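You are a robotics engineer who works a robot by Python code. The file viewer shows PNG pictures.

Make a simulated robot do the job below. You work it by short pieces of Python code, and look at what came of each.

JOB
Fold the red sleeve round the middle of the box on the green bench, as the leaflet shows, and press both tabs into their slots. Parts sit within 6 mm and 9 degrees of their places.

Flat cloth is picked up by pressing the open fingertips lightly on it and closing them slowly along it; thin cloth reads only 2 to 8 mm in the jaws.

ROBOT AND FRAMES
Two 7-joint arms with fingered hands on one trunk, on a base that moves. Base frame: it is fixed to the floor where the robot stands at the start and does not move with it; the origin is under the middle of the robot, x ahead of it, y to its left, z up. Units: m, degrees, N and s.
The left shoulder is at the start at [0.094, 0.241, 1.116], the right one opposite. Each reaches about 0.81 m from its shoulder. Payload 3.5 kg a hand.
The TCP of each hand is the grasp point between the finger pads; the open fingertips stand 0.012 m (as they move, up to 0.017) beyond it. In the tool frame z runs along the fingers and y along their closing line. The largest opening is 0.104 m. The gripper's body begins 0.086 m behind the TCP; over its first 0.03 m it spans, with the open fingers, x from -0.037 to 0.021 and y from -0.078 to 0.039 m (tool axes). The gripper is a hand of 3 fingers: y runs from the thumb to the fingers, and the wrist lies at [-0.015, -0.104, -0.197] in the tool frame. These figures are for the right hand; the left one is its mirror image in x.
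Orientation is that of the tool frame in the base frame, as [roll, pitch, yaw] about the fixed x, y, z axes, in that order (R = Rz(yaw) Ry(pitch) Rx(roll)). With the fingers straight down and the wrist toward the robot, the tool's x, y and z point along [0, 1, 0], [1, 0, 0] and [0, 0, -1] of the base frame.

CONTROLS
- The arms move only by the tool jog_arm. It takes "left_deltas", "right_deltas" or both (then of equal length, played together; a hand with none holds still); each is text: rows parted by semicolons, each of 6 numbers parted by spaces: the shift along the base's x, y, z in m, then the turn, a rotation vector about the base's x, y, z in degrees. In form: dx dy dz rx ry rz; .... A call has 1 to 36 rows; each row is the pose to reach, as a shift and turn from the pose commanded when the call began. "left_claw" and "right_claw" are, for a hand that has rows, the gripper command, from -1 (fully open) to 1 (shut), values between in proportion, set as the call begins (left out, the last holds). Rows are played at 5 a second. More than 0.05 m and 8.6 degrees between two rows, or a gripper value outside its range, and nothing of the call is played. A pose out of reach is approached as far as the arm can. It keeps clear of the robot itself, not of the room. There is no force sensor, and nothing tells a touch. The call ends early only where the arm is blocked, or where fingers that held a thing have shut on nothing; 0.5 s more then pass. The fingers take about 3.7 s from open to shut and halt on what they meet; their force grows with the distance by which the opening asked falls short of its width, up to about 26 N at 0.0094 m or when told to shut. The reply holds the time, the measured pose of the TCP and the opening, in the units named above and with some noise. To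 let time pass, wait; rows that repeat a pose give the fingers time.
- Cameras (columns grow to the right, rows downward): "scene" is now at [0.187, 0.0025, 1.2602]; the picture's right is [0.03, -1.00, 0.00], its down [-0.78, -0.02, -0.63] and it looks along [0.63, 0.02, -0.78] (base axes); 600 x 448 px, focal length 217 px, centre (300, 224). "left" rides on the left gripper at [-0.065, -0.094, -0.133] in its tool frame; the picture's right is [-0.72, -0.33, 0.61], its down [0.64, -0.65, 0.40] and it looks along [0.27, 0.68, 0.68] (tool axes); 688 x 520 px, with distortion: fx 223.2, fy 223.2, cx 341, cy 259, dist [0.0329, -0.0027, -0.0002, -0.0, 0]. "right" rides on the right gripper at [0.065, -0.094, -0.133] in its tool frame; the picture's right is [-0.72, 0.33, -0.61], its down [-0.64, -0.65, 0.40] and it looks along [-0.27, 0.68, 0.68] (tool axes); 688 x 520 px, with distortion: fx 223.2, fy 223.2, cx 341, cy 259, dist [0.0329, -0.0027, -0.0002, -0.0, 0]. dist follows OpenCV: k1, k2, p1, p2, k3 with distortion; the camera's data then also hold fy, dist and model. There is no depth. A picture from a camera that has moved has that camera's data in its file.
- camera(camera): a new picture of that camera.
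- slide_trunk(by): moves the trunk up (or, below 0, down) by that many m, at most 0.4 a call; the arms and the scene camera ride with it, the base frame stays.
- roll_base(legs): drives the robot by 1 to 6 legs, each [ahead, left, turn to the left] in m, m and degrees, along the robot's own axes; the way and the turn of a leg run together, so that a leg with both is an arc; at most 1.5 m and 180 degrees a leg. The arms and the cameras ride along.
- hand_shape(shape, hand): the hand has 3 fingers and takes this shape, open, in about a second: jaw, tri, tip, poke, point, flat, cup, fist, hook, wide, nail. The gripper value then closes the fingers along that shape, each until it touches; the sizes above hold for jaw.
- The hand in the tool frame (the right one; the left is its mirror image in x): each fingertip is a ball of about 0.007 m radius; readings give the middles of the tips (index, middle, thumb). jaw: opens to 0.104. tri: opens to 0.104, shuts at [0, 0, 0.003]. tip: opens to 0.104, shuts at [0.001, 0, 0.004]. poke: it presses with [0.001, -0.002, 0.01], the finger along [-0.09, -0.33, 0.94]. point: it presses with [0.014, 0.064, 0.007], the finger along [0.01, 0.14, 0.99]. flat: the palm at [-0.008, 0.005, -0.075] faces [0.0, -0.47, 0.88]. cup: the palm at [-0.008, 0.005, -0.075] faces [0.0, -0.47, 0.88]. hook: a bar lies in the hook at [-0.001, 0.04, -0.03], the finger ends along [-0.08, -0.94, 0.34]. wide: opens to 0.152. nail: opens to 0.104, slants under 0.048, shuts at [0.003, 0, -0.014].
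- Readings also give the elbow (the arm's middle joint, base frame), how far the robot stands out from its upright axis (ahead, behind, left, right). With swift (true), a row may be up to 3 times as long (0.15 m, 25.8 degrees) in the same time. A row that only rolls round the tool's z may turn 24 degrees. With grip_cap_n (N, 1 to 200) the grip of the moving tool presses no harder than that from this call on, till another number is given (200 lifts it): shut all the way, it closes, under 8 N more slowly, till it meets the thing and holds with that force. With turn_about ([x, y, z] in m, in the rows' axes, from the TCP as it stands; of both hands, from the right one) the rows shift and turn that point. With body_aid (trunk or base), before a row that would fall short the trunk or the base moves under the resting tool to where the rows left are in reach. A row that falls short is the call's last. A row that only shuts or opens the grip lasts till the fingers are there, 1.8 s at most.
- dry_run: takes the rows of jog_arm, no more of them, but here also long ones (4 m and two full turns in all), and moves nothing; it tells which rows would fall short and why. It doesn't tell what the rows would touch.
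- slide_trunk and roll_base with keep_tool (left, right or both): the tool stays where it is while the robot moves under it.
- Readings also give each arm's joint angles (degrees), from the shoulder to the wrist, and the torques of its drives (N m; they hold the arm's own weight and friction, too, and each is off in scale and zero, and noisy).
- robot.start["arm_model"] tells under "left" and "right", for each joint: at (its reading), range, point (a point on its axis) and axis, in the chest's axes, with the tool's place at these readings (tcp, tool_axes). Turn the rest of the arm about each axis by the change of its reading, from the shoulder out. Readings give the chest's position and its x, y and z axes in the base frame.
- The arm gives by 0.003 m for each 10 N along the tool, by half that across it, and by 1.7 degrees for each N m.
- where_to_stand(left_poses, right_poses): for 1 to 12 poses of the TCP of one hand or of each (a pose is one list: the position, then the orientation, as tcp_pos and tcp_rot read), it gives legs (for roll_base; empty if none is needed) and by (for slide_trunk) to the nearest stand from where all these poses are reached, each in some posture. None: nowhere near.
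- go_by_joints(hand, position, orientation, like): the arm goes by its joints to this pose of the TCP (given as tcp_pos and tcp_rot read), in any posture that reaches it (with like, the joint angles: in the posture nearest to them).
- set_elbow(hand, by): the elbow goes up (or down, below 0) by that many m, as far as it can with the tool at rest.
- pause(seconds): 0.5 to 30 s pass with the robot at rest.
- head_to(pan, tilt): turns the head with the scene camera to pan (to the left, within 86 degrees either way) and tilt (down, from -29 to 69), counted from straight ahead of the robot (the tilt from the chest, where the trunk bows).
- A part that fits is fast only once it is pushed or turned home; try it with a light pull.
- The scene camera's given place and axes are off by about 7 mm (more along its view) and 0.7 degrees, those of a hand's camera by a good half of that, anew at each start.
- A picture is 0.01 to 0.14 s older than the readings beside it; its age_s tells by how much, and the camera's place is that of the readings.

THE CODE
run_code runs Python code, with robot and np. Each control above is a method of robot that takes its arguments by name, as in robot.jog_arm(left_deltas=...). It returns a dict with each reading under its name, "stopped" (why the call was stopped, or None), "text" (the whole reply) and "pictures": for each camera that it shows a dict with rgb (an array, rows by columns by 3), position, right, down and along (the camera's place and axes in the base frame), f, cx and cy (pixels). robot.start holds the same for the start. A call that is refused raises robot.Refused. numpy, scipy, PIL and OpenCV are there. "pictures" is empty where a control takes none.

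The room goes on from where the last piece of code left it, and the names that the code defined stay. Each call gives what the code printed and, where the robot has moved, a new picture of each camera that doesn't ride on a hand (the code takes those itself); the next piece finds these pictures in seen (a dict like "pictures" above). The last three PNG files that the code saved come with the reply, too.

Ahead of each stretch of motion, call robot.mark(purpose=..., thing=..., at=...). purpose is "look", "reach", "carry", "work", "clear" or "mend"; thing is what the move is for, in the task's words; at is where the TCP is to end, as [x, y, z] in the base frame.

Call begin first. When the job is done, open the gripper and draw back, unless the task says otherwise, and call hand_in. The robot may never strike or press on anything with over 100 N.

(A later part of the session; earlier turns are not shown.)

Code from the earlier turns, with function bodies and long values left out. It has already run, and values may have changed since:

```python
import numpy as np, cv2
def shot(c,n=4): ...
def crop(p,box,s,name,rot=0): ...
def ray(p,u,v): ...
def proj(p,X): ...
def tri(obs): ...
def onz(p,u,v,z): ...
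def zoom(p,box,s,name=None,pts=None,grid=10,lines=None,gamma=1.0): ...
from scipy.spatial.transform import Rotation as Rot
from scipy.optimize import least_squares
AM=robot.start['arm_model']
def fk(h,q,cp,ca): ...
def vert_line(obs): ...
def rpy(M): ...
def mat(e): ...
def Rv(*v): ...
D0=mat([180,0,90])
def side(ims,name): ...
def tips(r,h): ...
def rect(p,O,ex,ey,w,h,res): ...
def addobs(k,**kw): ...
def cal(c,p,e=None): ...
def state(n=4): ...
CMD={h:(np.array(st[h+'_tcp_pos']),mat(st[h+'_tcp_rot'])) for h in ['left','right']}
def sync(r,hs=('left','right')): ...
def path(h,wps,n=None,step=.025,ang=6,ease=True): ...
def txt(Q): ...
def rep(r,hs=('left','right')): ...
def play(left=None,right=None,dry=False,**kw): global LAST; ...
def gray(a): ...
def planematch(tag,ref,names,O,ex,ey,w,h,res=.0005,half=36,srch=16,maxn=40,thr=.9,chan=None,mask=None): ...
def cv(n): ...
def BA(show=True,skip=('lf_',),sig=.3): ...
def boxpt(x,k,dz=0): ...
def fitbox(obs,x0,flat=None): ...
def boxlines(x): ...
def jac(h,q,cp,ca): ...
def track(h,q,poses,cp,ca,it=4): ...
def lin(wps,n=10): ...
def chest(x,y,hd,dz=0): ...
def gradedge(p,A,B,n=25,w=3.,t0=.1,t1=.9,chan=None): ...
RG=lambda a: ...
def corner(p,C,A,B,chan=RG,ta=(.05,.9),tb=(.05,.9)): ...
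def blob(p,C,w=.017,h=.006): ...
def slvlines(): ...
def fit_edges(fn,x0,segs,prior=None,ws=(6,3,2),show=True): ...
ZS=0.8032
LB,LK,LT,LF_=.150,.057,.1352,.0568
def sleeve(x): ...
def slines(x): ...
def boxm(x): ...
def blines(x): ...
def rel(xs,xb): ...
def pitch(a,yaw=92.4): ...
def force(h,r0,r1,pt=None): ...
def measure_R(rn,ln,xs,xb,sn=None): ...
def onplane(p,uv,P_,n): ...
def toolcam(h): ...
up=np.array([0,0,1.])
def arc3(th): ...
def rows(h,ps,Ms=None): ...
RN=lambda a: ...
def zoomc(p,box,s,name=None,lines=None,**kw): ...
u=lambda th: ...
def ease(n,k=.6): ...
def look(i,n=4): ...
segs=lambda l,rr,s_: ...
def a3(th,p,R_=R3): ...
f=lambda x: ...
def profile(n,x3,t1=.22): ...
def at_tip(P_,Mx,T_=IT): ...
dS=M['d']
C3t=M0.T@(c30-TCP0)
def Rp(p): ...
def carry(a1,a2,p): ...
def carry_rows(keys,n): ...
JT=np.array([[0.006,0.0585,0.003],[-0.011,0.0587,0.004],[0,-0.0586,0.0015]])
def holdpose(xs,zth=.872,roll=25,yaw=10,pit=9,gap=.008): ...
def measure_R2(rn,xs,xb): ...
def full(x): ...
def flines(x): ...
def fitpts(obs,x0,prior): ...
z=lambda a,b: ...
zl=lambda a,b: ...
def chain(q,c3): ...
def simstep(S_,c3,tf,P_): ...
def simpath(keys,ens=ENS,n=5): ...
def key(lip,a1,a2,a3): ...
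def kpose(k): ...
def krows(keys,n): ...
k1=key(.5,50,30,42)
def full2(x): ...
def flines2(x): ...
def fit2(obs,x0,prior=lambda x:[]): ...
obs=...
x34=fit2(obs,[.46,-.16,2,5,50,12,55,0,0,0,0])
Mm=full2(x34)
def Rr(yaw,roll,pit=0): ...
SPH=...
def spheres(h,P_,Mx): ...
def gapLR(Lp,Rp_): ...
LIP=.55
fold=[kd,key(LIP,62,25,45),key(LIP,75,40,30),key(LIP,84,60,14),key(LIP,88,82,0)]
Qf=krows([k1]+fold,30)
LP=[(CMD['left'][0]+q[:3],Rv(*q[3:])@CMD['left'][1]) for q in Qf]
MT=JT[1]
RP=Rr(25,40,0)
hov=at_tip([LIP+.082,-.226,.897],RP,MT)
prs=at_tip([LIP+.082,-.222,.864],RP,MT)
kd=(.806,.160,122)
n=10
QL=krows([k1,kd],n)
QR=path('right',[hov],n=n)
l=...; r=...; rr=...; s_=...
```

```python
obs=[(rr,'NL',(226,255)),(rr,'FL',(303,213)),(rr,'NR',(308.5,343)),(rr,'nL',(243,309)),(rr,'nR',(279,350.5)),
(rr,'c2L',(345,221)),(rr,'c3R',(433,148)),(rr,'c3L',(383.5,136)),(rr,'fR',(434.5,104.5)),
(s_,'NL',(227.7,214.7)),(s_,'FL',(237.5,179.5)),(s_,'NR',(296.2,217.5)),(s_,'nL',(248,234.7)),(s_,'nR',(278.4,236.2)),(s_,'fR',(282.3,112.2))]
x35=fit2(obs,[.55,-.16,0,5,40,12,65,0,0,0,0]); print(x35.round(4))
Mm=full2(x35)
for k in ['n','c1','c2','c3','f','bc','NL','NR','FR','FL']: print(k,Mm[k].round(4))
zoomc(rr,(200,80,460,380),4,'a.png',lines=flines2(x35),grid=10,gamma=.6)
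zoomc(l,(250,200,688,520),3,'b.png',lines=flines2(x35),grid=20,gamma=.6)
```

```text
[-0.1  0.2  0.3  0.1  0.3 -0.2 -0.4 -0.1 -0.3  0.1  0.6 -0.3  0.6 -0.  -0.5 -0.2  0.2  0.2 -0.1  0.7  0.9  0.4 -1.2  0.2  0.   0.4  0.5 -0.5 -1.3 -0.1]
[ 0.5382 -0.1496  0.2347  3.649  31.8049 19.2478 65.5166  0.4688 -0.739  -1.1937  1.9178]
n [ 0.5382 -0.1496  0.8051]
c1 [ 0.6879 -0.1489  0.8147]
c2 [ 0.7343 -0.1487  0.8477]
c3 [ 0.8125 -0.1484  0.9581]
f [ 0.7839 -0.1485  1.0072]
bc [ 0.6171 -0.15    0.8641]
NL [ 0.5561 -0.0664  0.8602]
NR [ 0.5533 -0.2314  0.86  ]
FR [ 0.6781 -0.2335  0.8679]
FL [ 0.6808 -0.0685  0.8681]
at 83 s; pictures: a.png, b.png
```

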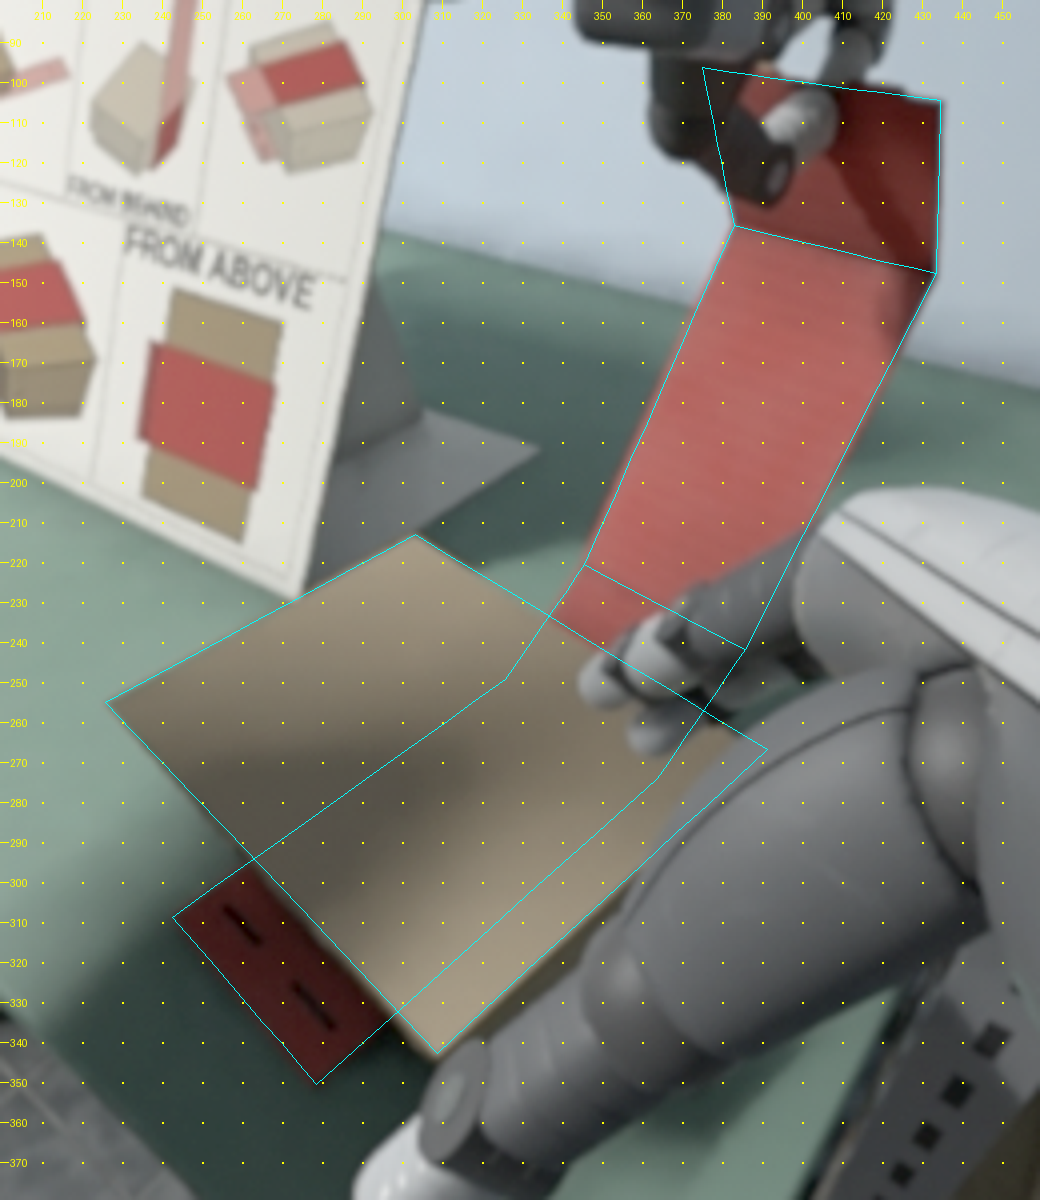

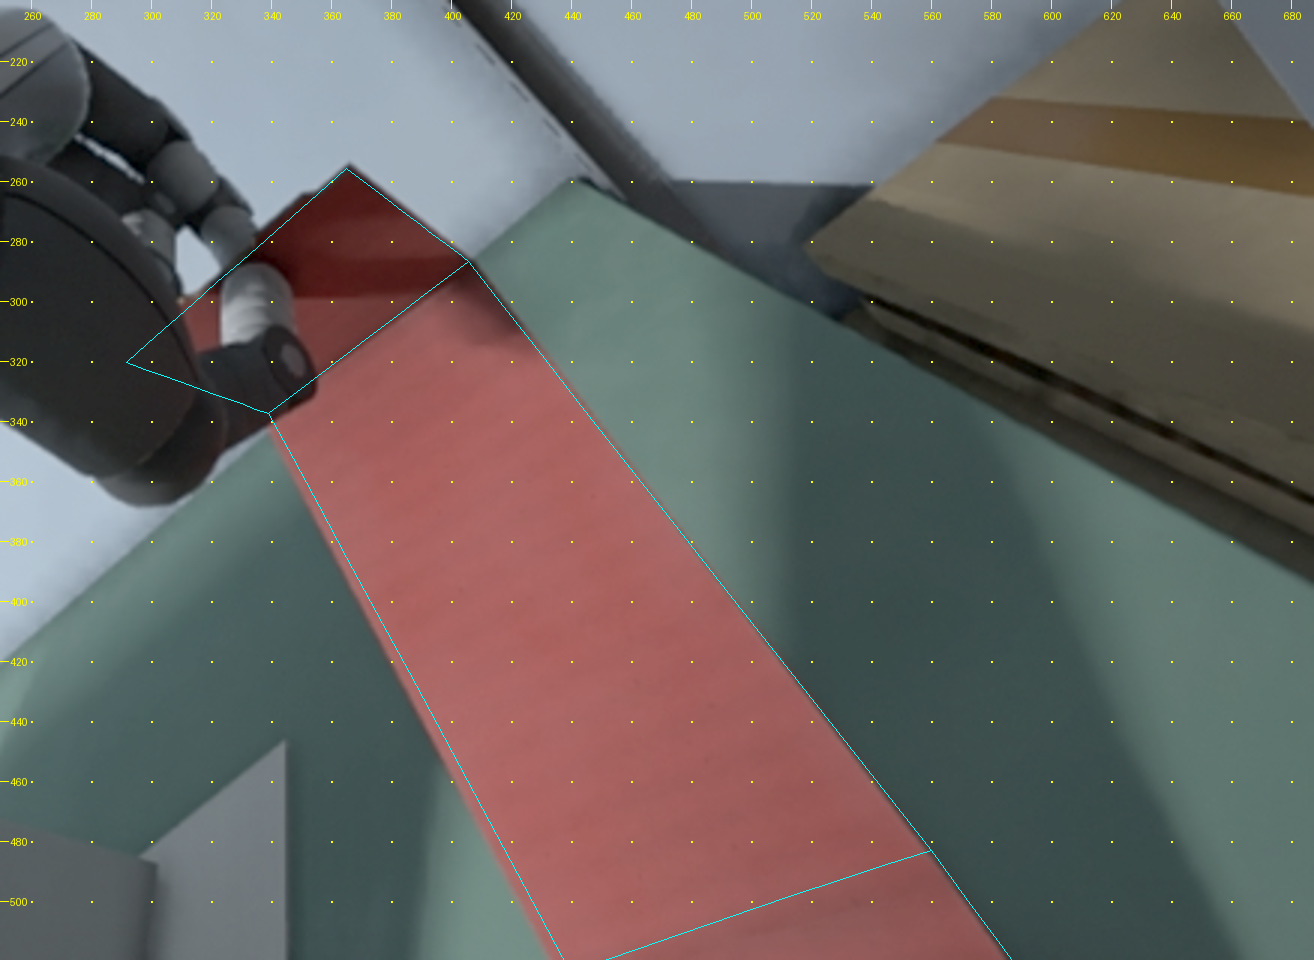

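```python
r35=r
prs=at_tip([.625,-.218,.8595],RP,MT)
n=6
QR=path('right',[at_tip([.626,-.219,.875],RP,MT),prs],n=n)
QL=np.zeros((n,6)); QL[:,2]=-.012*np.array([.3,.7,.95,1,1,1]); QL[:,0]=-.002*np.array([0,0,.2,.5,.8,1])
robot.mark(purpose='reach',thing='box, to hold it down',at=list(prs[0]))
r=play(left=QL,right=QR); r36=r
print(tips(r,'right').round(4), force('right',r35,r,tips(r,'right')[1]))
l,rr,s_=look(36,4)
x36=x35.copy(); x36[3]=0; x36[10]=0; x36[4]+=3.6
zoomc(rr,(200,50,470,350),4,'a.png',lines=flines2(x36),grid=10,gamma=.6)
zoomc(s_,(200,90,350,270),7,'c.png',lines=flines2(x36),grid=10,gamma=.7)
```

```text
t 84.5 stopped None base [0.0202, -0.2591, 0.1] chest [0.0943, -0.2591, 1.1193]
left [0.7852, -0.1536, 0.9776] [143.3, -0.7, 92.3] w 0.0002 err mm [-0.3 -1.3  0.1]
  q [93.6, 22.0, -84.8, 78.4, 11.1, -60.2, 79.2] tau [15.34, 0.01, 7.5, 0.82, -0.88, 0.2, -0.02] elbow [0.4026, 0.0675, 1.0796] tips [[-0.0038, 0.0076, -0.0133], [0.0093, -0.0026, -0.0594], [-0.0028, -0.0052, -0.0157]]
right [0.5715, -0.2363, 0.8733] [179.2, -39.8, 115.2] w 0.1014 err mm [2.2 1.2 3.7]
  q [71.6, 29.1, -66.5, 93.2, 73.0, -46.3, 42.5] tau [11.48, 0.49, 5.46, 2.25, -0.02, 0.57, 0.07] elbow [0.3583, -0.6225, 0.9842] tips [[0.0065, 0.0586, 0.0029], [-0.0103, 0.0585, 0.0046], [0.001, -0.0598, 0.0005]]
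[[ 0.6219 -0.2056  0.8759]
 [ 0.6268 -0.2163  0.8638]
 [ 0.5167 -0.2603  0.8729]] [ 0.1 -0.1  1.2]
at 85 s; pictures: scene, a.png, c.png
```

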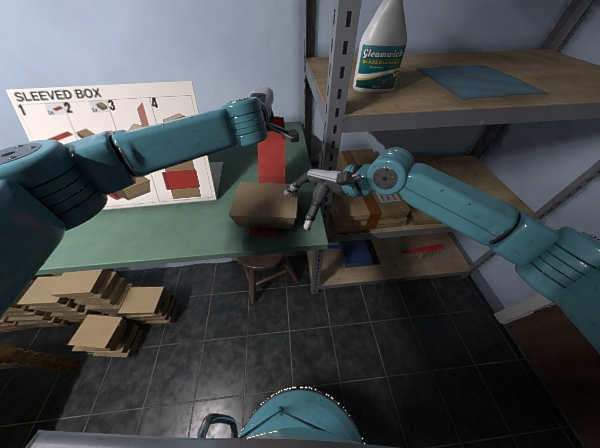

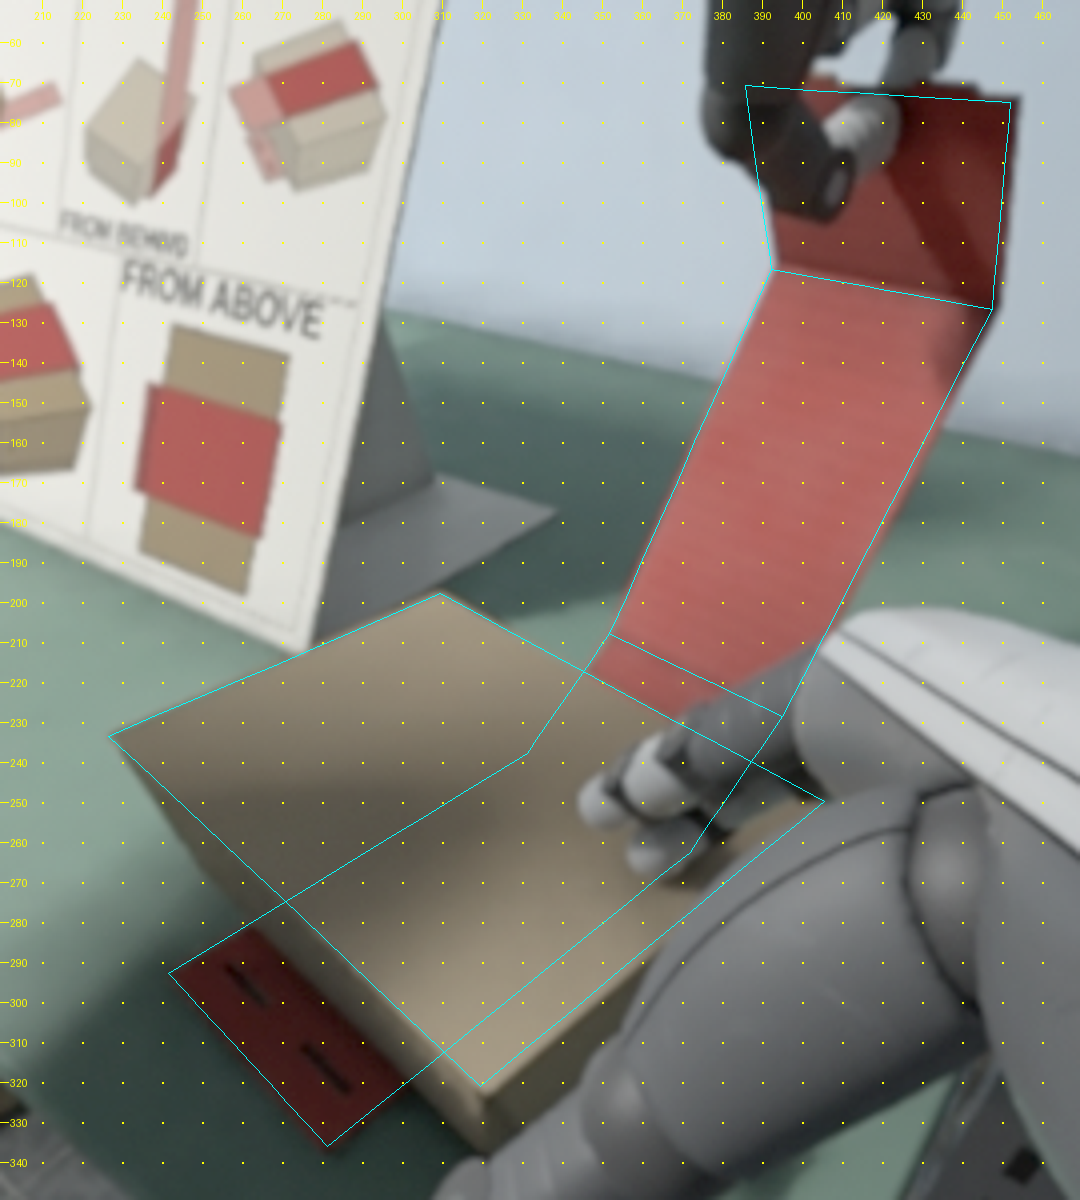

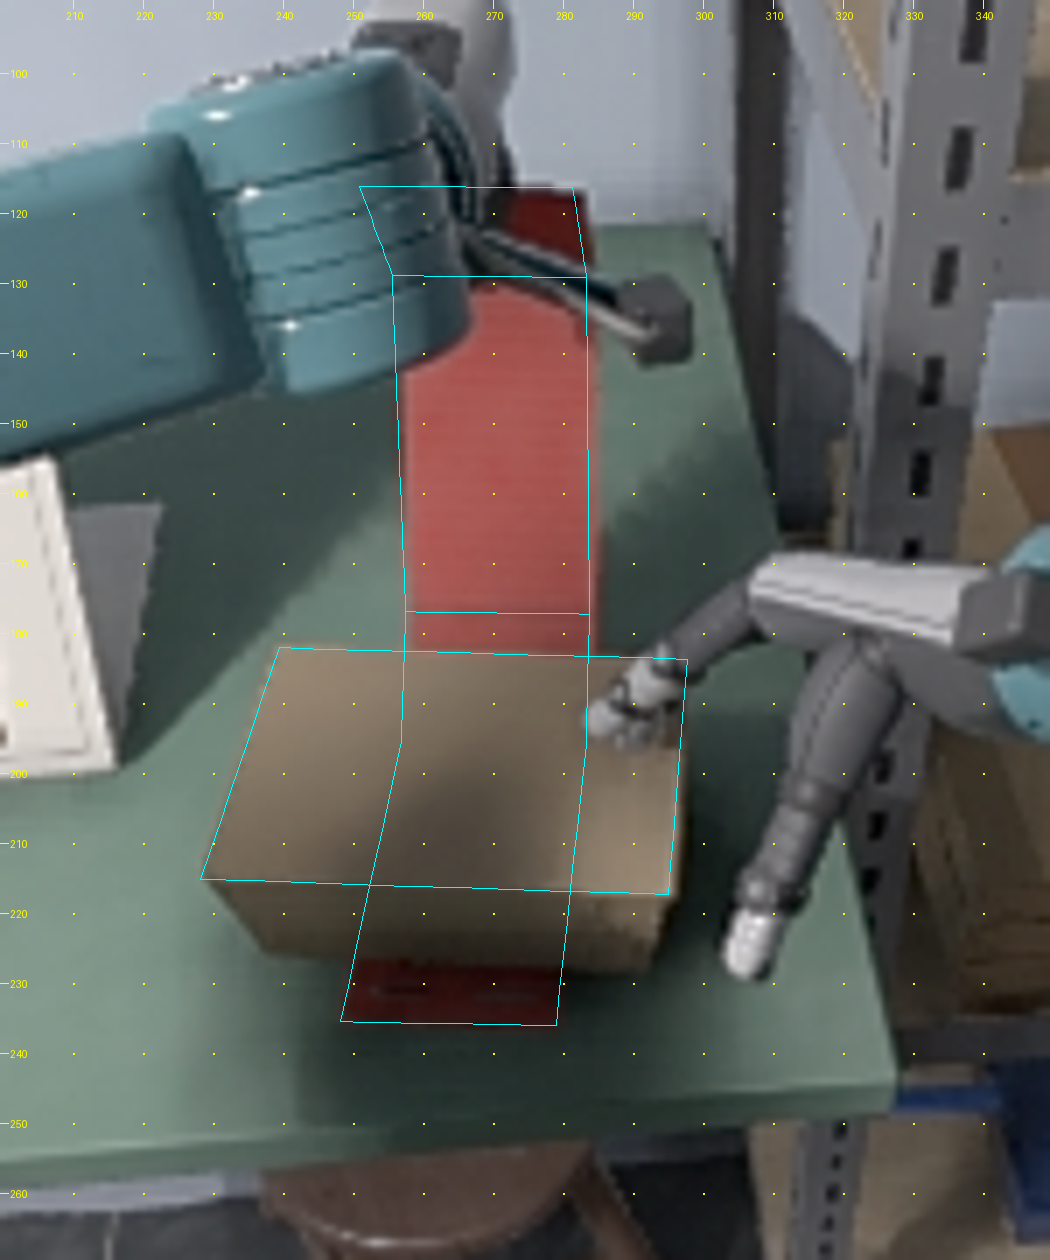

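```python
obs=[(rr,'NL',(225.7,233)),(rr,'FL',(309.3,196.7)),(rr,'NR',(320.3,322.7)),(rr,'nL',(241.3,292.5)),(rr,'nR',(281.8,338)),
(rr,'c2L',(352,207.5)),(rr,'c3R',(449,126.5)),(rr,'c3L',(393,116)),(rr,'fR',(454.3,73.3)),
(s_,'NL',(227.7,214.9)),(s_,'FL',(239,181.7)),(s_,'NR',(296.2,217.7)),(s_,'nL',(248,235.3)),(s_,'nR',(279,236.3)),(s_,'fR',(282.7,116.6))]
def c3hand(r): return np.array(r['left_tcp_pos'])+mat(r['left_tcp_rot'])@C3t
x36=fit2(obs,x36,lambda x:np.r_[x[3]*10,x[10]*2,(full2(x)['c3']-c3hand(r))*500]); print(x36.round(4)); print(c3hand(r))
Mm=full2(x36)
for k in ['n','c1','c2','c3','f','bc']: print(k,Mm[k].round(4))
```

```text
[ 0.5  1.   0.   1.4 -0.4 -0.8  0.2  1.1 -1.1 -0.3  1.2  1.4  0.3 -0.9  0.  -0.6 -0.8 -0.6  0.7  0.4  0.5  0.5 -0.9 -0.3  0.4  0.3  0.2  0.2 -0.3  0.   0.
  0.4  2.1 -0.  -1. ]
[ 0.5371 -0.1505 -0.3683  0.0049 34.7755 22.1541 64.2683  0.9278  0.4545 -0.4355  0.2227]
[ 0.8036 -0.1522  0.9512]
n [ 0.5371 -0.1505  0.8034]
c1 [ 0.6871 -0.1514  0.8034]
c2 [ 0.7339 -0.1517  0.836 ]
c3 [ 0.8077 -0.1522  0.9493]
f [ 0.7783 -0.152   0.9978]
bc [ 0.62   -0.1505  0.8572]
at 85 s; pictures: none, as the robot has not moved
```

```python
LIP=.536; YS=-.2
dS=Rv(0,0,YS)@np.array([1.,0,0]); eS=np.cross(up,dS)
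ML0=CMD['left'][1].copy(); c30=CMD['left'][0]+ML0@C3t; print(c30)
def kpose(k):
    Mx=Rv(*(eS*(122-k[2])))@ML0; c=c30+dS*(k[0]-c30[0])/dS[0]; c[2]=ZS+k[1]; return c-Mx@C3t,Mx
k0=(c30[0],c30[2]-ZS,122)
fold=[k0,key(LIP,44,35,47),key(LIP,64,39,32),key(LIP,77,49,20),key(LIP,84,65,10),key(LIP,87,83,0)]
n=20
QL=krows(fold,n); QR=np.zeros((n,6)); QR[:,2]=-.002
LP=[(CMD['left'][0]+q[:3],Rv(*q[3:])@CMD['left'][1]) for q in QL]
for P_,Mx in LP:
    c=P_+Mx@C3t; print(c.round(3),'chord',np.hypot(c[0]-LIP-LB,c[2]-ZS).round(4),gapLR((P_,Mx),CMD['right']),spheres('left',P_,Mx)[0][0].round(3))
play(left=QL,right=QR,dry=True);
```

```text
[ 0.804  -0.151   0.9512]
[ 0.796 -0.151  0.956] chord 0.1882 (np.float64(0.06), (np.int64(1), np.int64(5))) [ 0.625 -0.225  1.03 ]
[ 0.785 -0.151  0.962] chord 0.1873 (np.float64(0.061), (np.int64(1), np.int64(5))) [ 0.613 -0.224  1.034]
[ 0.772 -0.151  0.969] chord 0.1866 (np.float64(0.062), (np.int64(1), np.int64(5))) [ 0.598 -0.224  1.037]
[ 0.757 -0.151  0.975] chord 0.1853 (np.float64(0.063), (np.int64(1), np.int64(5))) [ 0.582 -0.224  1.039]
[ 0.74  -0.151  0.978] chord 0.1833 (np.float64(0.055), (np.int64(1), np.int64(0))) [ 0.563 -0.224  1.038]
[ 0.721 -0.151  0.982] chord 0.1823 (np.float64(0.046), (np.int64(1), np.int64(0))) [ 0.542 -0.224  1.035]
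[ 0.702 -0.151  0.985] chord 0.1824 (np.float64(0.04), (np.int64(1), np.int64(1))) [ 0.521 -0.224  1.03 ]
[ 0.683 -0.151  0.986] chord 0.183 (np.float64(0.038), (np.int64(1), np.int64(1))) [ 0.5   -0.224  1.022]
[ 0.663 -0.15   0.984] chord 0.1826 (np.float64(0.043), (np.int64(1), np.int64(1))) [ 0.479 -0.224  1.011]
[ 0.644 -0.15   0.979] chord 0.1806 (np.float64(0.055), (np.int64(1), np.int64(1))) [ 0.459 -0.224  0.995]
[ 0.627 -0.15   0.972] chord 0.1786 (np.float64(0.07), (np.int64(1), np.int64(1))) [ 0.44  -0.224  0.977]
[ 0.612 -0.15   0.964] chord 0.177 (np.float64(0.085), (np.int64(9), np.int64(6))) [ 0.425 -0.224  0.958]
[ 0.598 -0.15   0.954] chord 0.1745 (np.float64(0.084), (np.int64(9), np.int64(6))) [ 0.412 -0.224  0.936]
[ 0.586 -0.15   0.942] chord 0.1713 (np.float64(0.08), (np.int64(9), np.int64(8))) [ 0.402 -0.224  0.912]
[ 0.577 -0.15   0.931] chord 0.1679 (np.float64(0.077), (np.int64(9), np.int64(8))) [ 0.395 -0.224  0.89 ]
[ 0.57 -0.15  0.92] chord 0.1644 (np.float64(0.072), (np.int64(9), np.int64(9))) [ 0.391 -0.224  0.869]
[ 0.565 -0.15   0.909] chord 0.161 (np.float64(0.068), (np.int64(9), np.int64(9))) [ 0.388 -0.224  0.85 ]
[ 0.56  -0.15   0.899] chord 0.1579 (np.float64(0.065), (np.int64(9), np.int64(9))) [ 0.386 -0.224  0.833]
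[ 0.558 -0.15   0.89 ] chord 0.1551 (np.float64(0.064), (np.int64(9), np.int64(9))) [ 0.385 -0.224  0.819]
[ 0.556 -0.15   0.884] chord 0.153 (np.float64(0.063), (np.int64(9), np.int64(9))) [ 0.386 -0.224  0.808]
every row is in reach
left fingertips at the last pose, as now bent (base frame): [[0.51, -0.157, 0.897], [0.464, -0.145, 0.891], [0.507, -0.156, 0.884]]
right fingertips at the last pose, as now bent (base frame): [[0.621, -0.207, 0.872], [0.627, -0.217, 0.86], [0.516, -0.261, 0.868]]
at 85 s; pictures: scene
```

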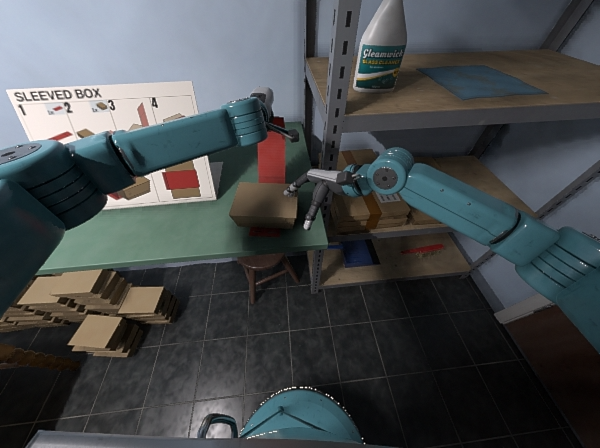

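```python
robot.mark(purpose='work',thing='red sleeve, folded over the box',at=list(LP[-1][0]))
r=play(left=QL,right=QR); r37=r
print(tips(r,'right').round(4), force('right',r35,r,tips(r,'right')[1]))
l,rr,s_=look(37,4)
x37=x36.copy(); x37[4:7]=87,83,0
zoomc(rr,(100,130,450,400),4,'a.png',lines=flines2(x37),grid=10,gamma=.6)
zoomc(l,(250,200,550,460),4,'b.png',lines=flines2(x37),grid=20,gamma=.6)
zoomc(s_,(200,150,350,300),7,'c.png',lines=flines2(x37),grid=10,gamma=.7)
```

```text
t 89.0 stopped None base [0.0202, -0.2591, 0.1] chest [0.0941, -0.259, 1.1194]
left [0.5231, -0.153, 0.8892] [95.3, 1.4, 91.7] w 0.0003 err mm [-0.8 -1.6  1.7]
  q [51.3, 31.3, -98.1, 106.6, -84.3, -98.1, 105.6] tau [7.21, -0.24, 5.03, 4.77, -0.7, -0.18, 0.0] elbow [0.2855, 0.1135, 0.9017] tips [[-0.0038, 0.0076, -0.0133], [0.0093, -0.0026, -0.0594], [-0.0028, -0.0052, -0.0157]]
right [0.5701, -0.2371, 0.8712] [179.1, -39.8, 115.1] w 0.1014 err mm [0.8 0.4 3.6]
  q [71.3, 29.2, -66.6, 93.4, 72.7, -45.9, 42.4] tau [11.48, 0.48, 4.39, 1.69, -0.04, 0.09, 0.03] elbow [0.3572, -0.621, 0.9838] tips [[0.0065, 0.0586, 0.0029], [-0.0103, 0.0585, 0.0046], [0.001, -0.0598, 0.0005]]
[[ 0.6205 -0.2066  0.8738]
 [ 0.6255 -0.2173  0.8618]
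 [ 0.5152 -0.2609  0.8707]] [0.5 0.4 2.9]
at 89 s; pictures: scene, a.png, b.png, c.png
```

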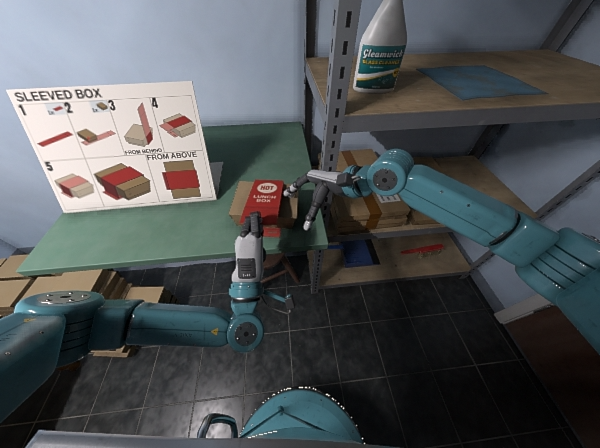

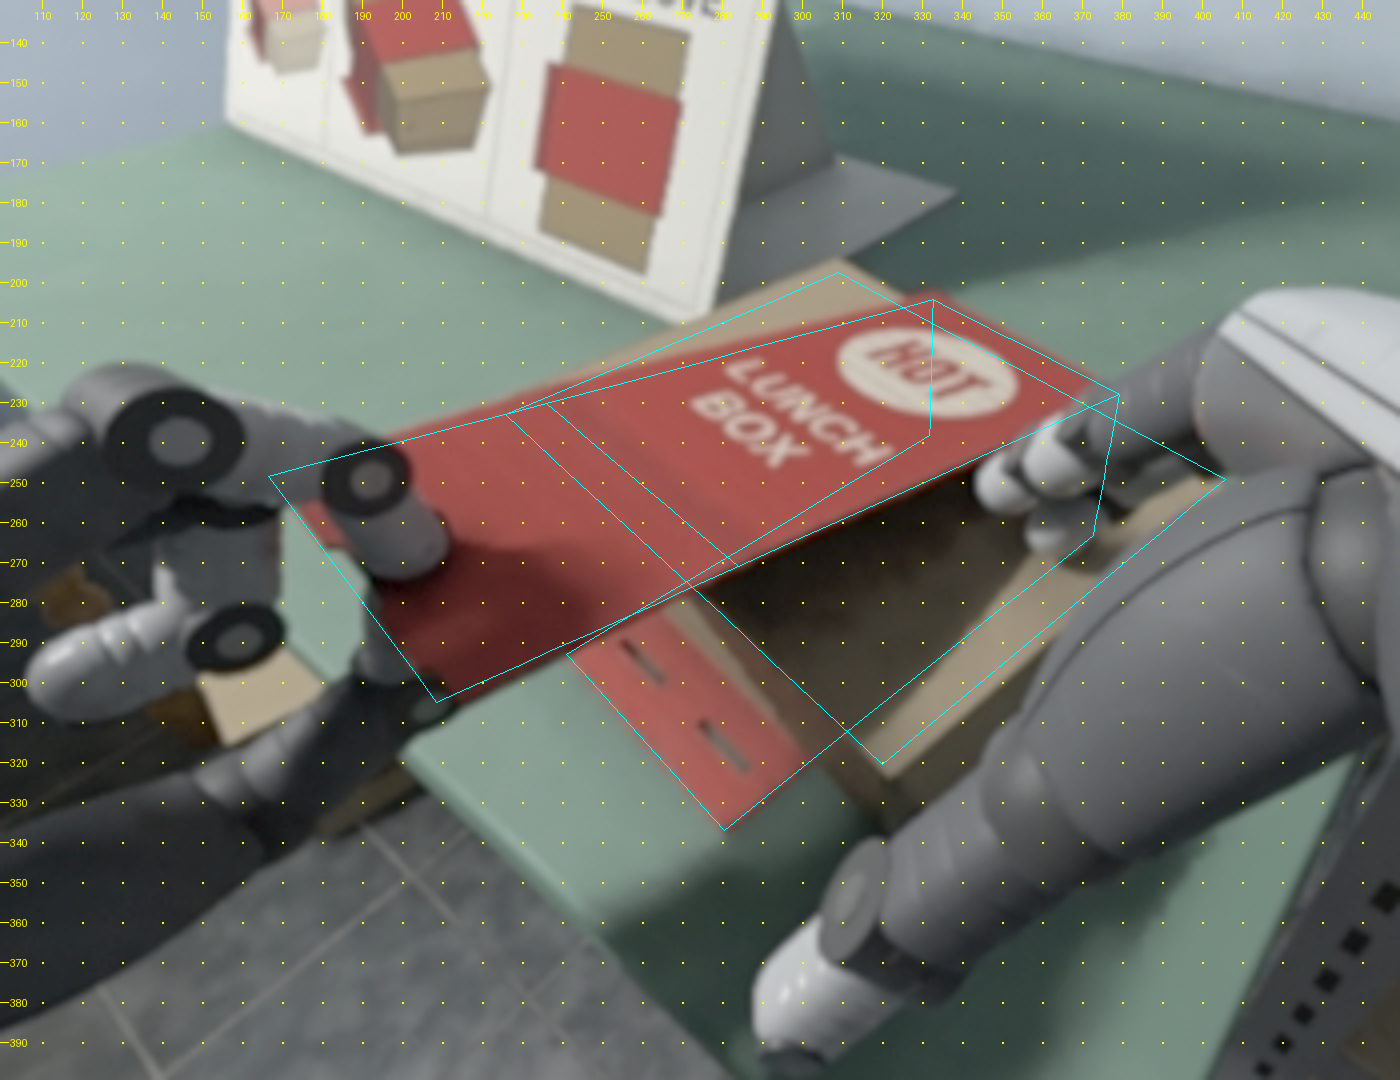

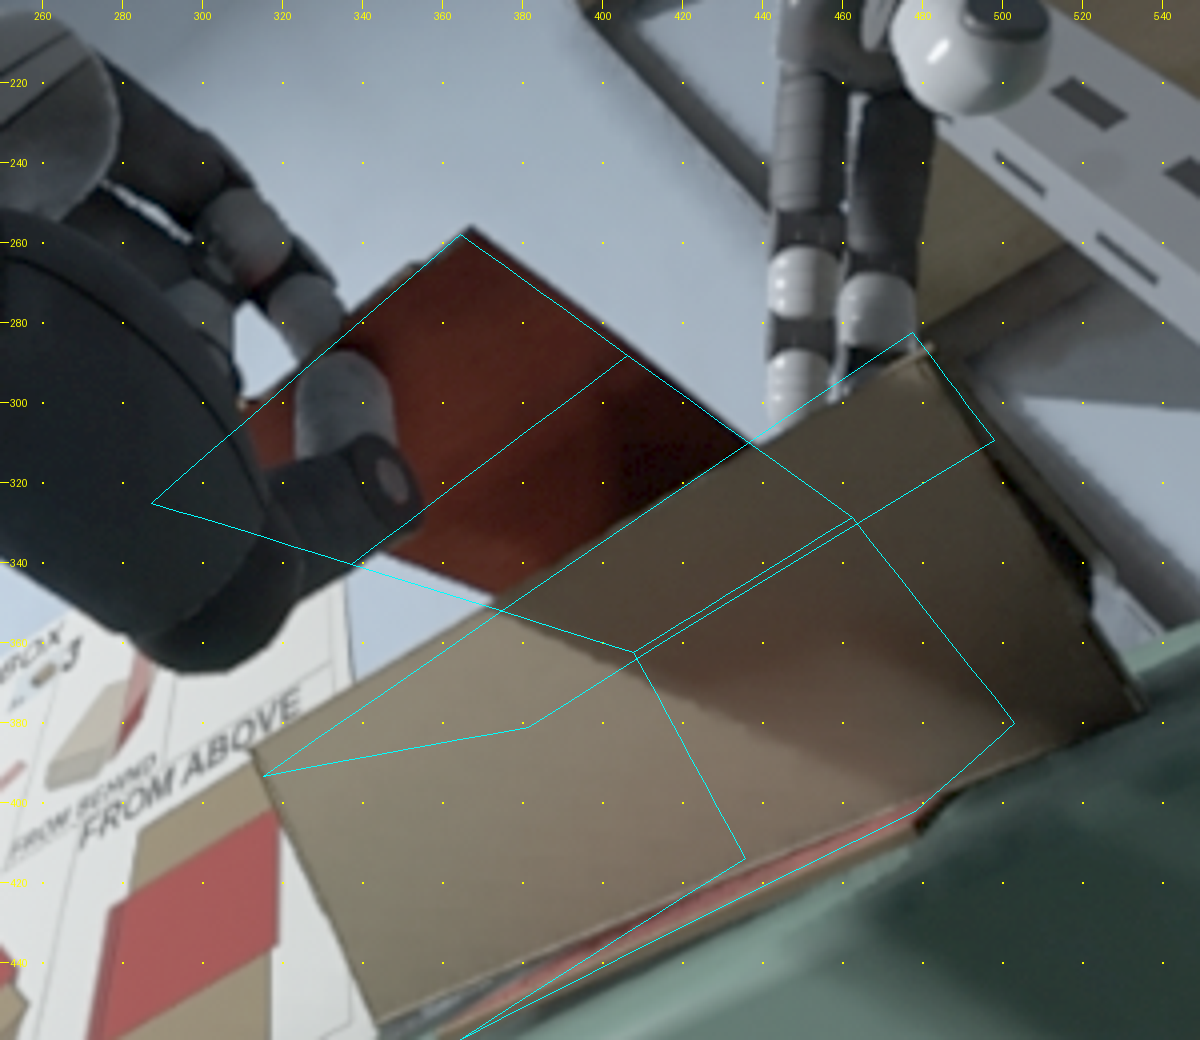

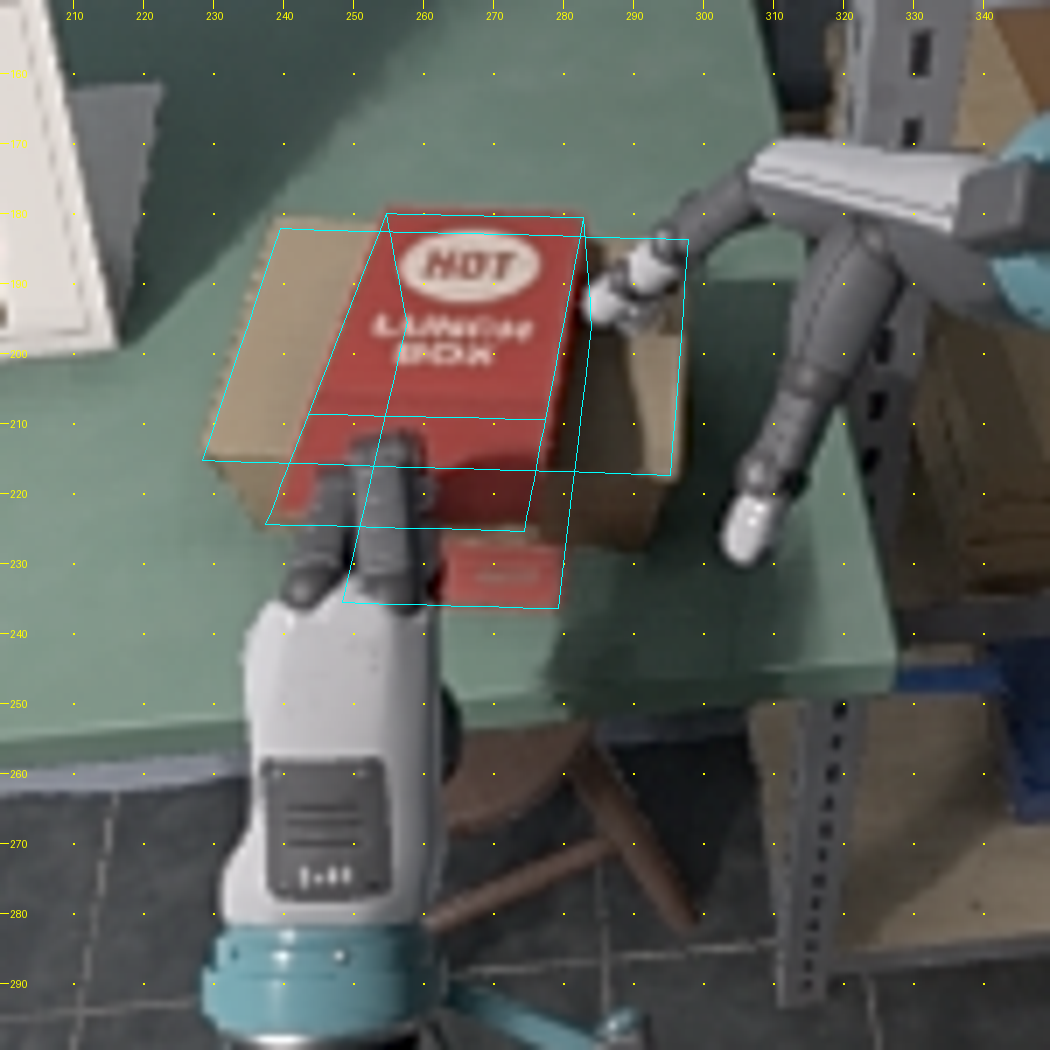

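```python
l,rr,s_=look(37,10)
zoom(l,(330,360,550,480),6,'a.png',grid=10,gamma=.6)
zoom(l,(300,245,390,315),12,'b.png',grid=10,gamma=.6)
zoom(rr,(160,235,330,345),8,'c.png',grid=10,gamma=.6)
```

```text
at 89 s; pictures: a.png, b.png, c.png
```

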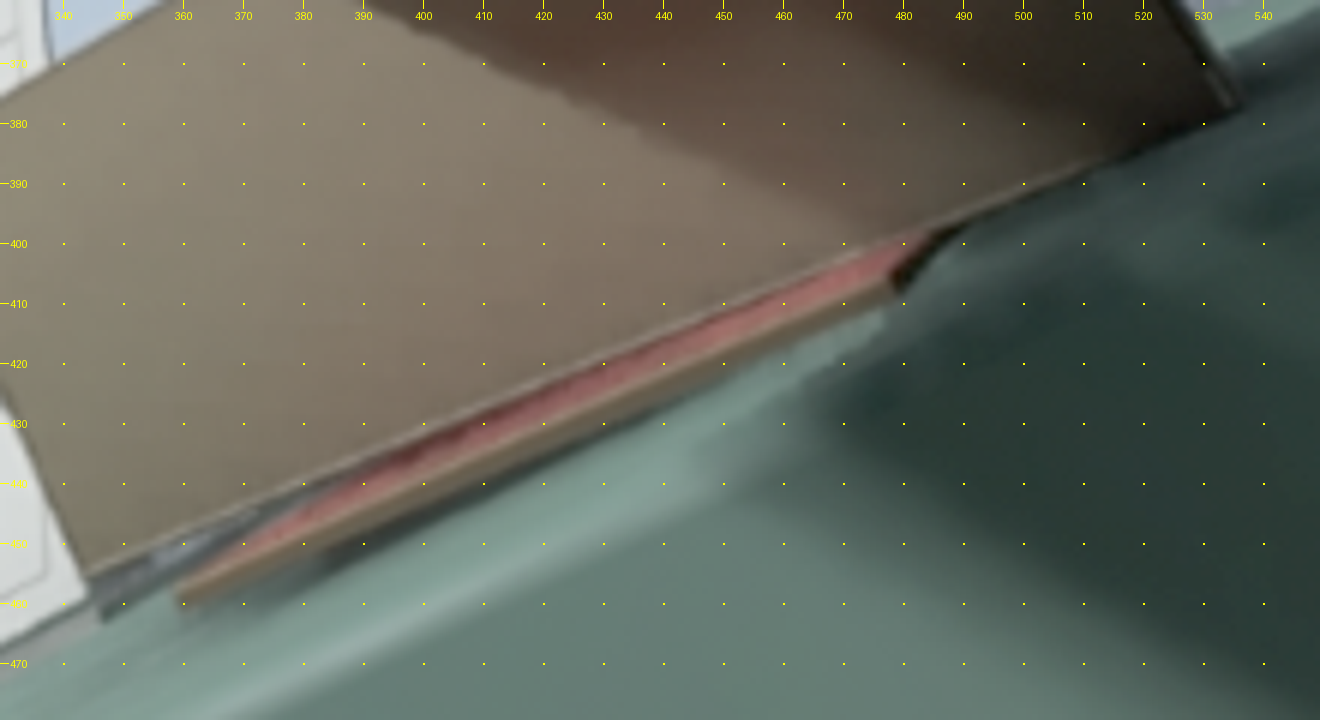

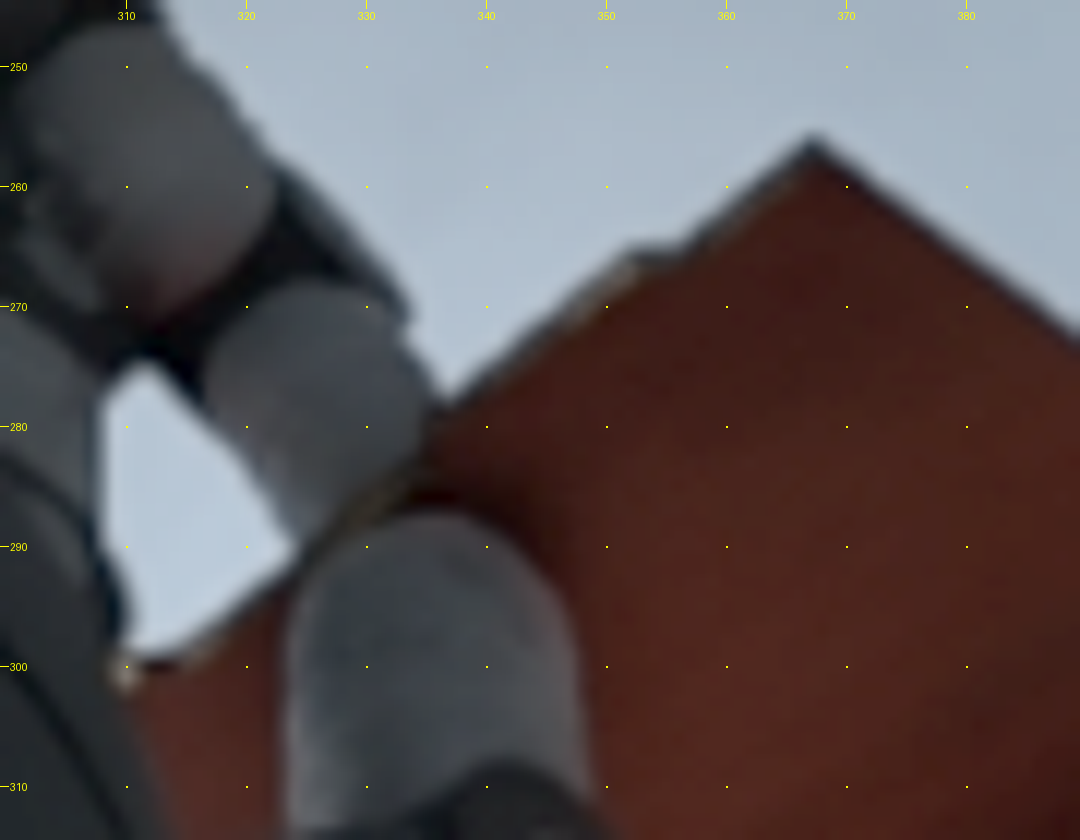

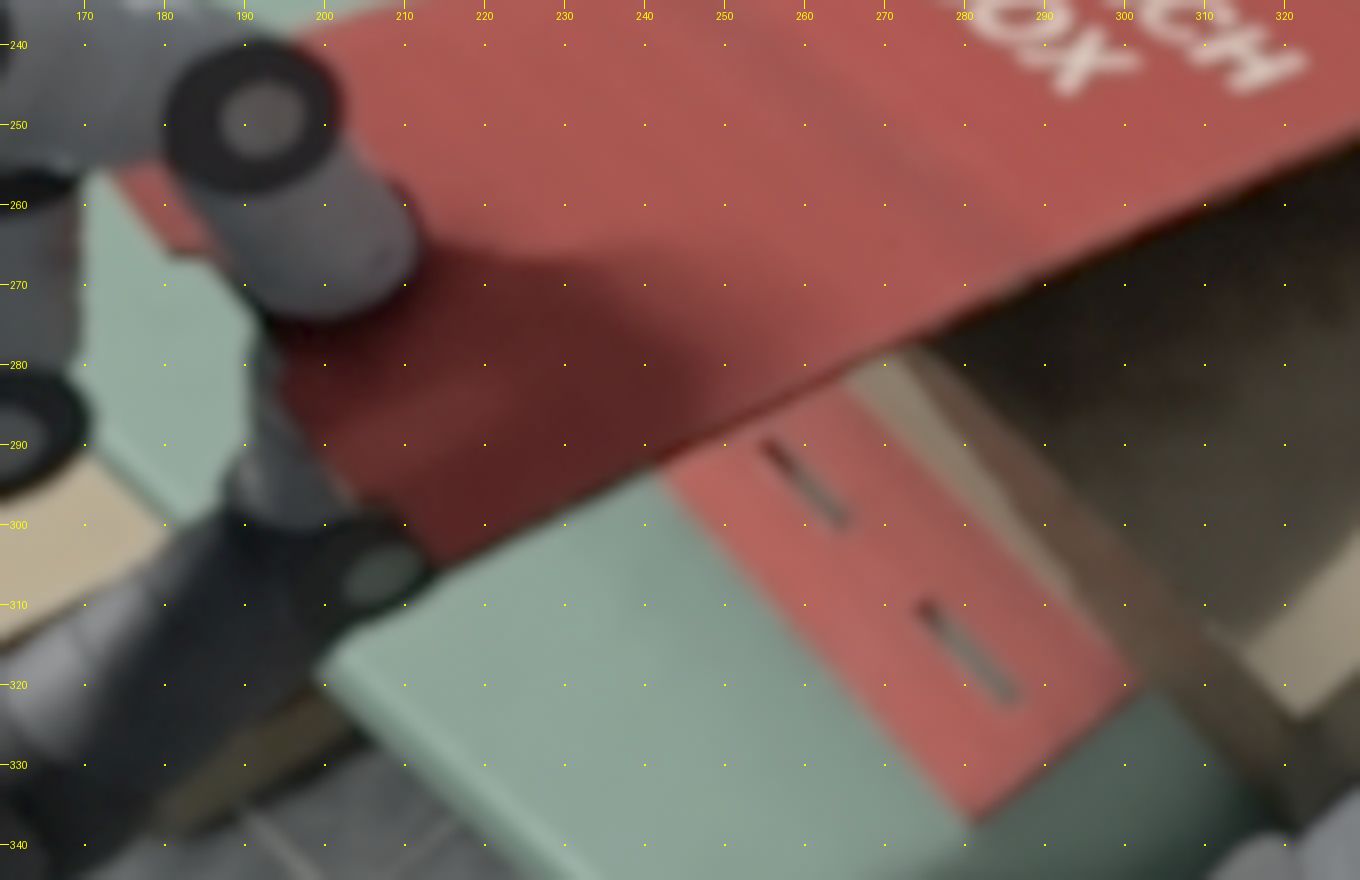

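```python
print(AM['left']['range'])
xs=np.array([.687,-.151,-.3,90,90,0])
H0=holdpose(xs,zth=.872,roll=28,yaw=8,pit=11,gap=.0085); print(H0[0],(H0[0]+JT@H0[1].T).round(4))
P0,R0_=CMD['right']
Rm=lambda t:Rot.from_rotvec(Rot.from_matrix(H0[1]@R0_.T).as_rotvec()*t).as_matrix()@R0_
wps=[(P0+[.006,-.001,.018],Rm(.1)),(P0+[.04,.03,.032],Rm(.5)),(H0[0]+[.007,-.008,.024],Rm(.97)),(H0[0]+[.006,0,.005],H0[1]),H0]
n=13
QR=path('right',wps,n=n,step=.025,ang=12)
kc=fold[-1]; ke=key(.5365,89,88.3,-1); print(kc,ke)
QL=krows([kc,ke],7); QL=np.vstack([QL]+[QL[-1:]]*(n-7))
for a,b in zip(QL,QR):
    Lp=(CMD['left'][0]+a[:3],Rv(*a[3:])@CMD['left'][1]); Rp_=(P0+b[:3],Rv(*b[3:])@R0_)
    print((Rp_[0]+JT@Rp_[1].T).round(3).tolist(),(Lp[0]+Lp[1]@C3t).round(3),gapLR(Lp,Rp_)[0])
print(spheres('right',*H0)[0].round(3))
play(left=QL,right=QR,dry=True);
```

```text
[[-66.0, 170.0], [-23.0, 147.0], [-147.0, 147.0], [2.0, 144.0], [-164.0, 164.0], [-115.0, 115.0], [-172.0, 172.0]]
[ 0.6395 -0.1494  0.8621] [[ 0.6956 -0.1351  0.8511]
 [ 0.6961 -0.1497  0.8424]
 [ 0.5822 -0.1565  0.872 ]]
(np.float64(0.5558371412985973), np.float64(0.08039911710157968), 170) (np.float64(0.5524448760720668), np.float64(0.06336011075985797), 176.3)
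[[0.621, -0.208, 0.876], [0.627, -0.219, 0.865], [0.517, -0.262, 0.874]] [ 0.556 -0.15   0.882] 0.063
[[0.625, -0.209, 0.884], [0.63, -0.22, 0.873], [0.52, -0.261, 0.884]] [ 0.555 -0.15   0.88 ] 0.065
[[0.631, -0.208, 0.889], [0.636, -0.22, 0.878], [0.525, -0.258, 0.89]] [ 0.554 -0.15   0.877] 0.067
[[0.642, -0.202, 0.893], [0.646, -0.214, 0.882], [0.534, -0.248, 0.897]] [ 0.554 -0.15   0.874] 0.069
[[0.655, -0.192, 0.895], [0.658, -0.204, 0.884], [0.546, -0.234, 0.903]] [ 0.553 -0.15   0.871] 0.071
[[0.667, -0.182, 0.894], [0.669, -0.195, 0.884], [0.556, -0.219, 0.905]] [ 0.553 -0.15   0.868] 0.074
[[0.679, -0.171, 0.891], [0.681, -0.184, 0.881], [0.568, -0.204, 0.905]] [ 0.552 -0.15   0.867] 0.08
[[0.691, -0.159, 0.886], [0.693, -0.173, 0.877], [0.579, -0.187, 0.903]] [ 0.552 -0.15   0.867] 0.086
[[0.7, -0.149, 0.881], [0.701, -0.164, 0.872], [0.587, -0.174, 0.9]] [ 0.552 -0.15   0.867] 0.091
[[0.703, -0.142, 0.875], [0.703, -0.157, 0.866], [0.589, -0.165, 0.895]] [ 0.552 -0.15   0.867] 0.089
[[0.702, -0.137, 0.864], [0.703, -0.151, 0.855], [0.589, -0.158, 0.885]] [ 0.552 -0.15   0.867] 0.082
[[0.701, -0.135, 0.855], [0.702, -0.15, 0.846], [0.588, -0.156, 0.876]] [ 0.552 -0.15   0.867] 0.077
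[[0.696, -0.135, 0.851], [0.696, -0.15, 0.842], [0.582, -0.156, 0.872]] [ 0.552 -0.15   0.867] 0.07
[[ 0.577 -0.163  1.025]
 [ 0.569 -0.165  1.038]
 [ 0.582 -0.194  1.01 ]
 [ 0.584 -0.264  1.046]
 [ 0.606 -0.236  1.   ]
 [ 0.643 -0.203  0.949]
 [ 0.675 -0.178  0.919]
 [ 0.622 -0.175  0.911]
 [ 0.666 -0.16   0.884]
 [ 0.64  -0.149  0.862]]
every row is in reach
left fingertips at the last pose, as now bent (base frame): [[0.506, -0.157, 0.875], [0.46, -0.145, 0.864], [0.504, -0.156, 0.862]]
right fingertips at the last pose, as now bent (base frame): [[0.696, -0.135, 0.854], [0.698, -0.149, 0.845], [0.582, -0.156, 0.874]]
at 89 s; pictures: scene
```

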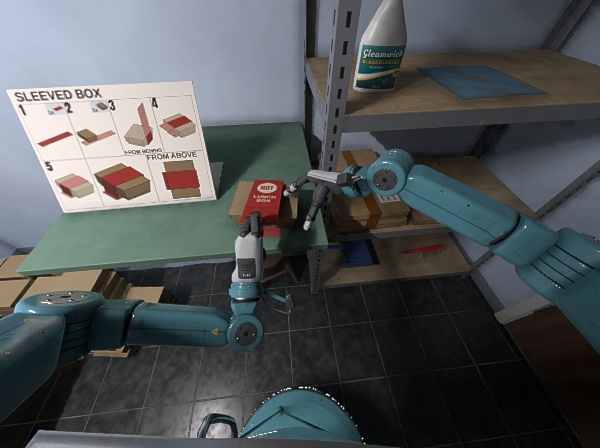

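```python
wps=[(p+np.array([0,.003*(i>1),0]),m) for i,(p,m) in enumerate(wps)]
QR=path('right',wps,n=n,step=.025,ang=12)
robot.mark(purpose='reach',thing='top panel of the red sleeve, to hold it',at=list(wps[-1][0]))
r=play(left=QL,right=QR); r38=r
print(tips(r,'right').round(4), c3hand(r))
l,rr,s_=look(38,6)
x38=x36.copy(); x38[4:7]=89,88.3,-1
zoomc(rr,(130,170,480,500),3.5,'a.png',lines=flines2(x38),grid=10,gamma=.6)
zoomc(l,(250,180,550,440),4,'b.png',lines=flines2(x38),grid=20,gamma=.6)
zoomc(s_,(200,130,350,280),7,'c.png',lines=flines2(x38),grid=10,gamma=.7)
```

```text
t 92.0 stopped None base [0.0203, -0.2591, 0.1] chest [0.0944, -0.2591, 1.1193]
left [0.5194, -0.1529, 0.8672] [89.1, 1.8, 91.5] w 0.0007 err mm [-0.9 -1.5  0.3]
  q [46.7, 28.3, -96.0, 95.9, -92.5, -99.6, 112.4] tau [7.1, 0.6, 5.31, 4.84, -0.76, -0.34, 0.03] elbow [0.2707, 0.0982, 0.8865] tips [[-0.0054, 0.0084, -0.0141], [0.0093, -0.0026, -0.0594], [-0.0038, -0.005, -0.0156]]
right [0.6413, -0.1453, 0.8641] [-168.2, -27.4, 92.1] w 0.1014 err mm [1.8 1.1 2. ]
  q [84.1, 0.4, -72.2, 60.4, 59.4, -59.6, 61.2] tau [14.16, -2.0, 4.32, 1.66, -0.05, 0.41, -0.09] elbow [0.405, -0.4733, 1.0324] tips [[0.0065, 0.0586, 0.0029], [-0.0103, 0.0585, 0.0046], [0.001, -0.0598, 0.0005]]
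[[ 0.6976 -0.1306  0.8539]
 [ 0.6976 -0.1448  0.8447]
 [ 0.5829 -0.152   0.875 ]] [ 0.5516 -0.1517  0.8667]
at 92 s; pictures: scene, a.png, b.png, c.png
```

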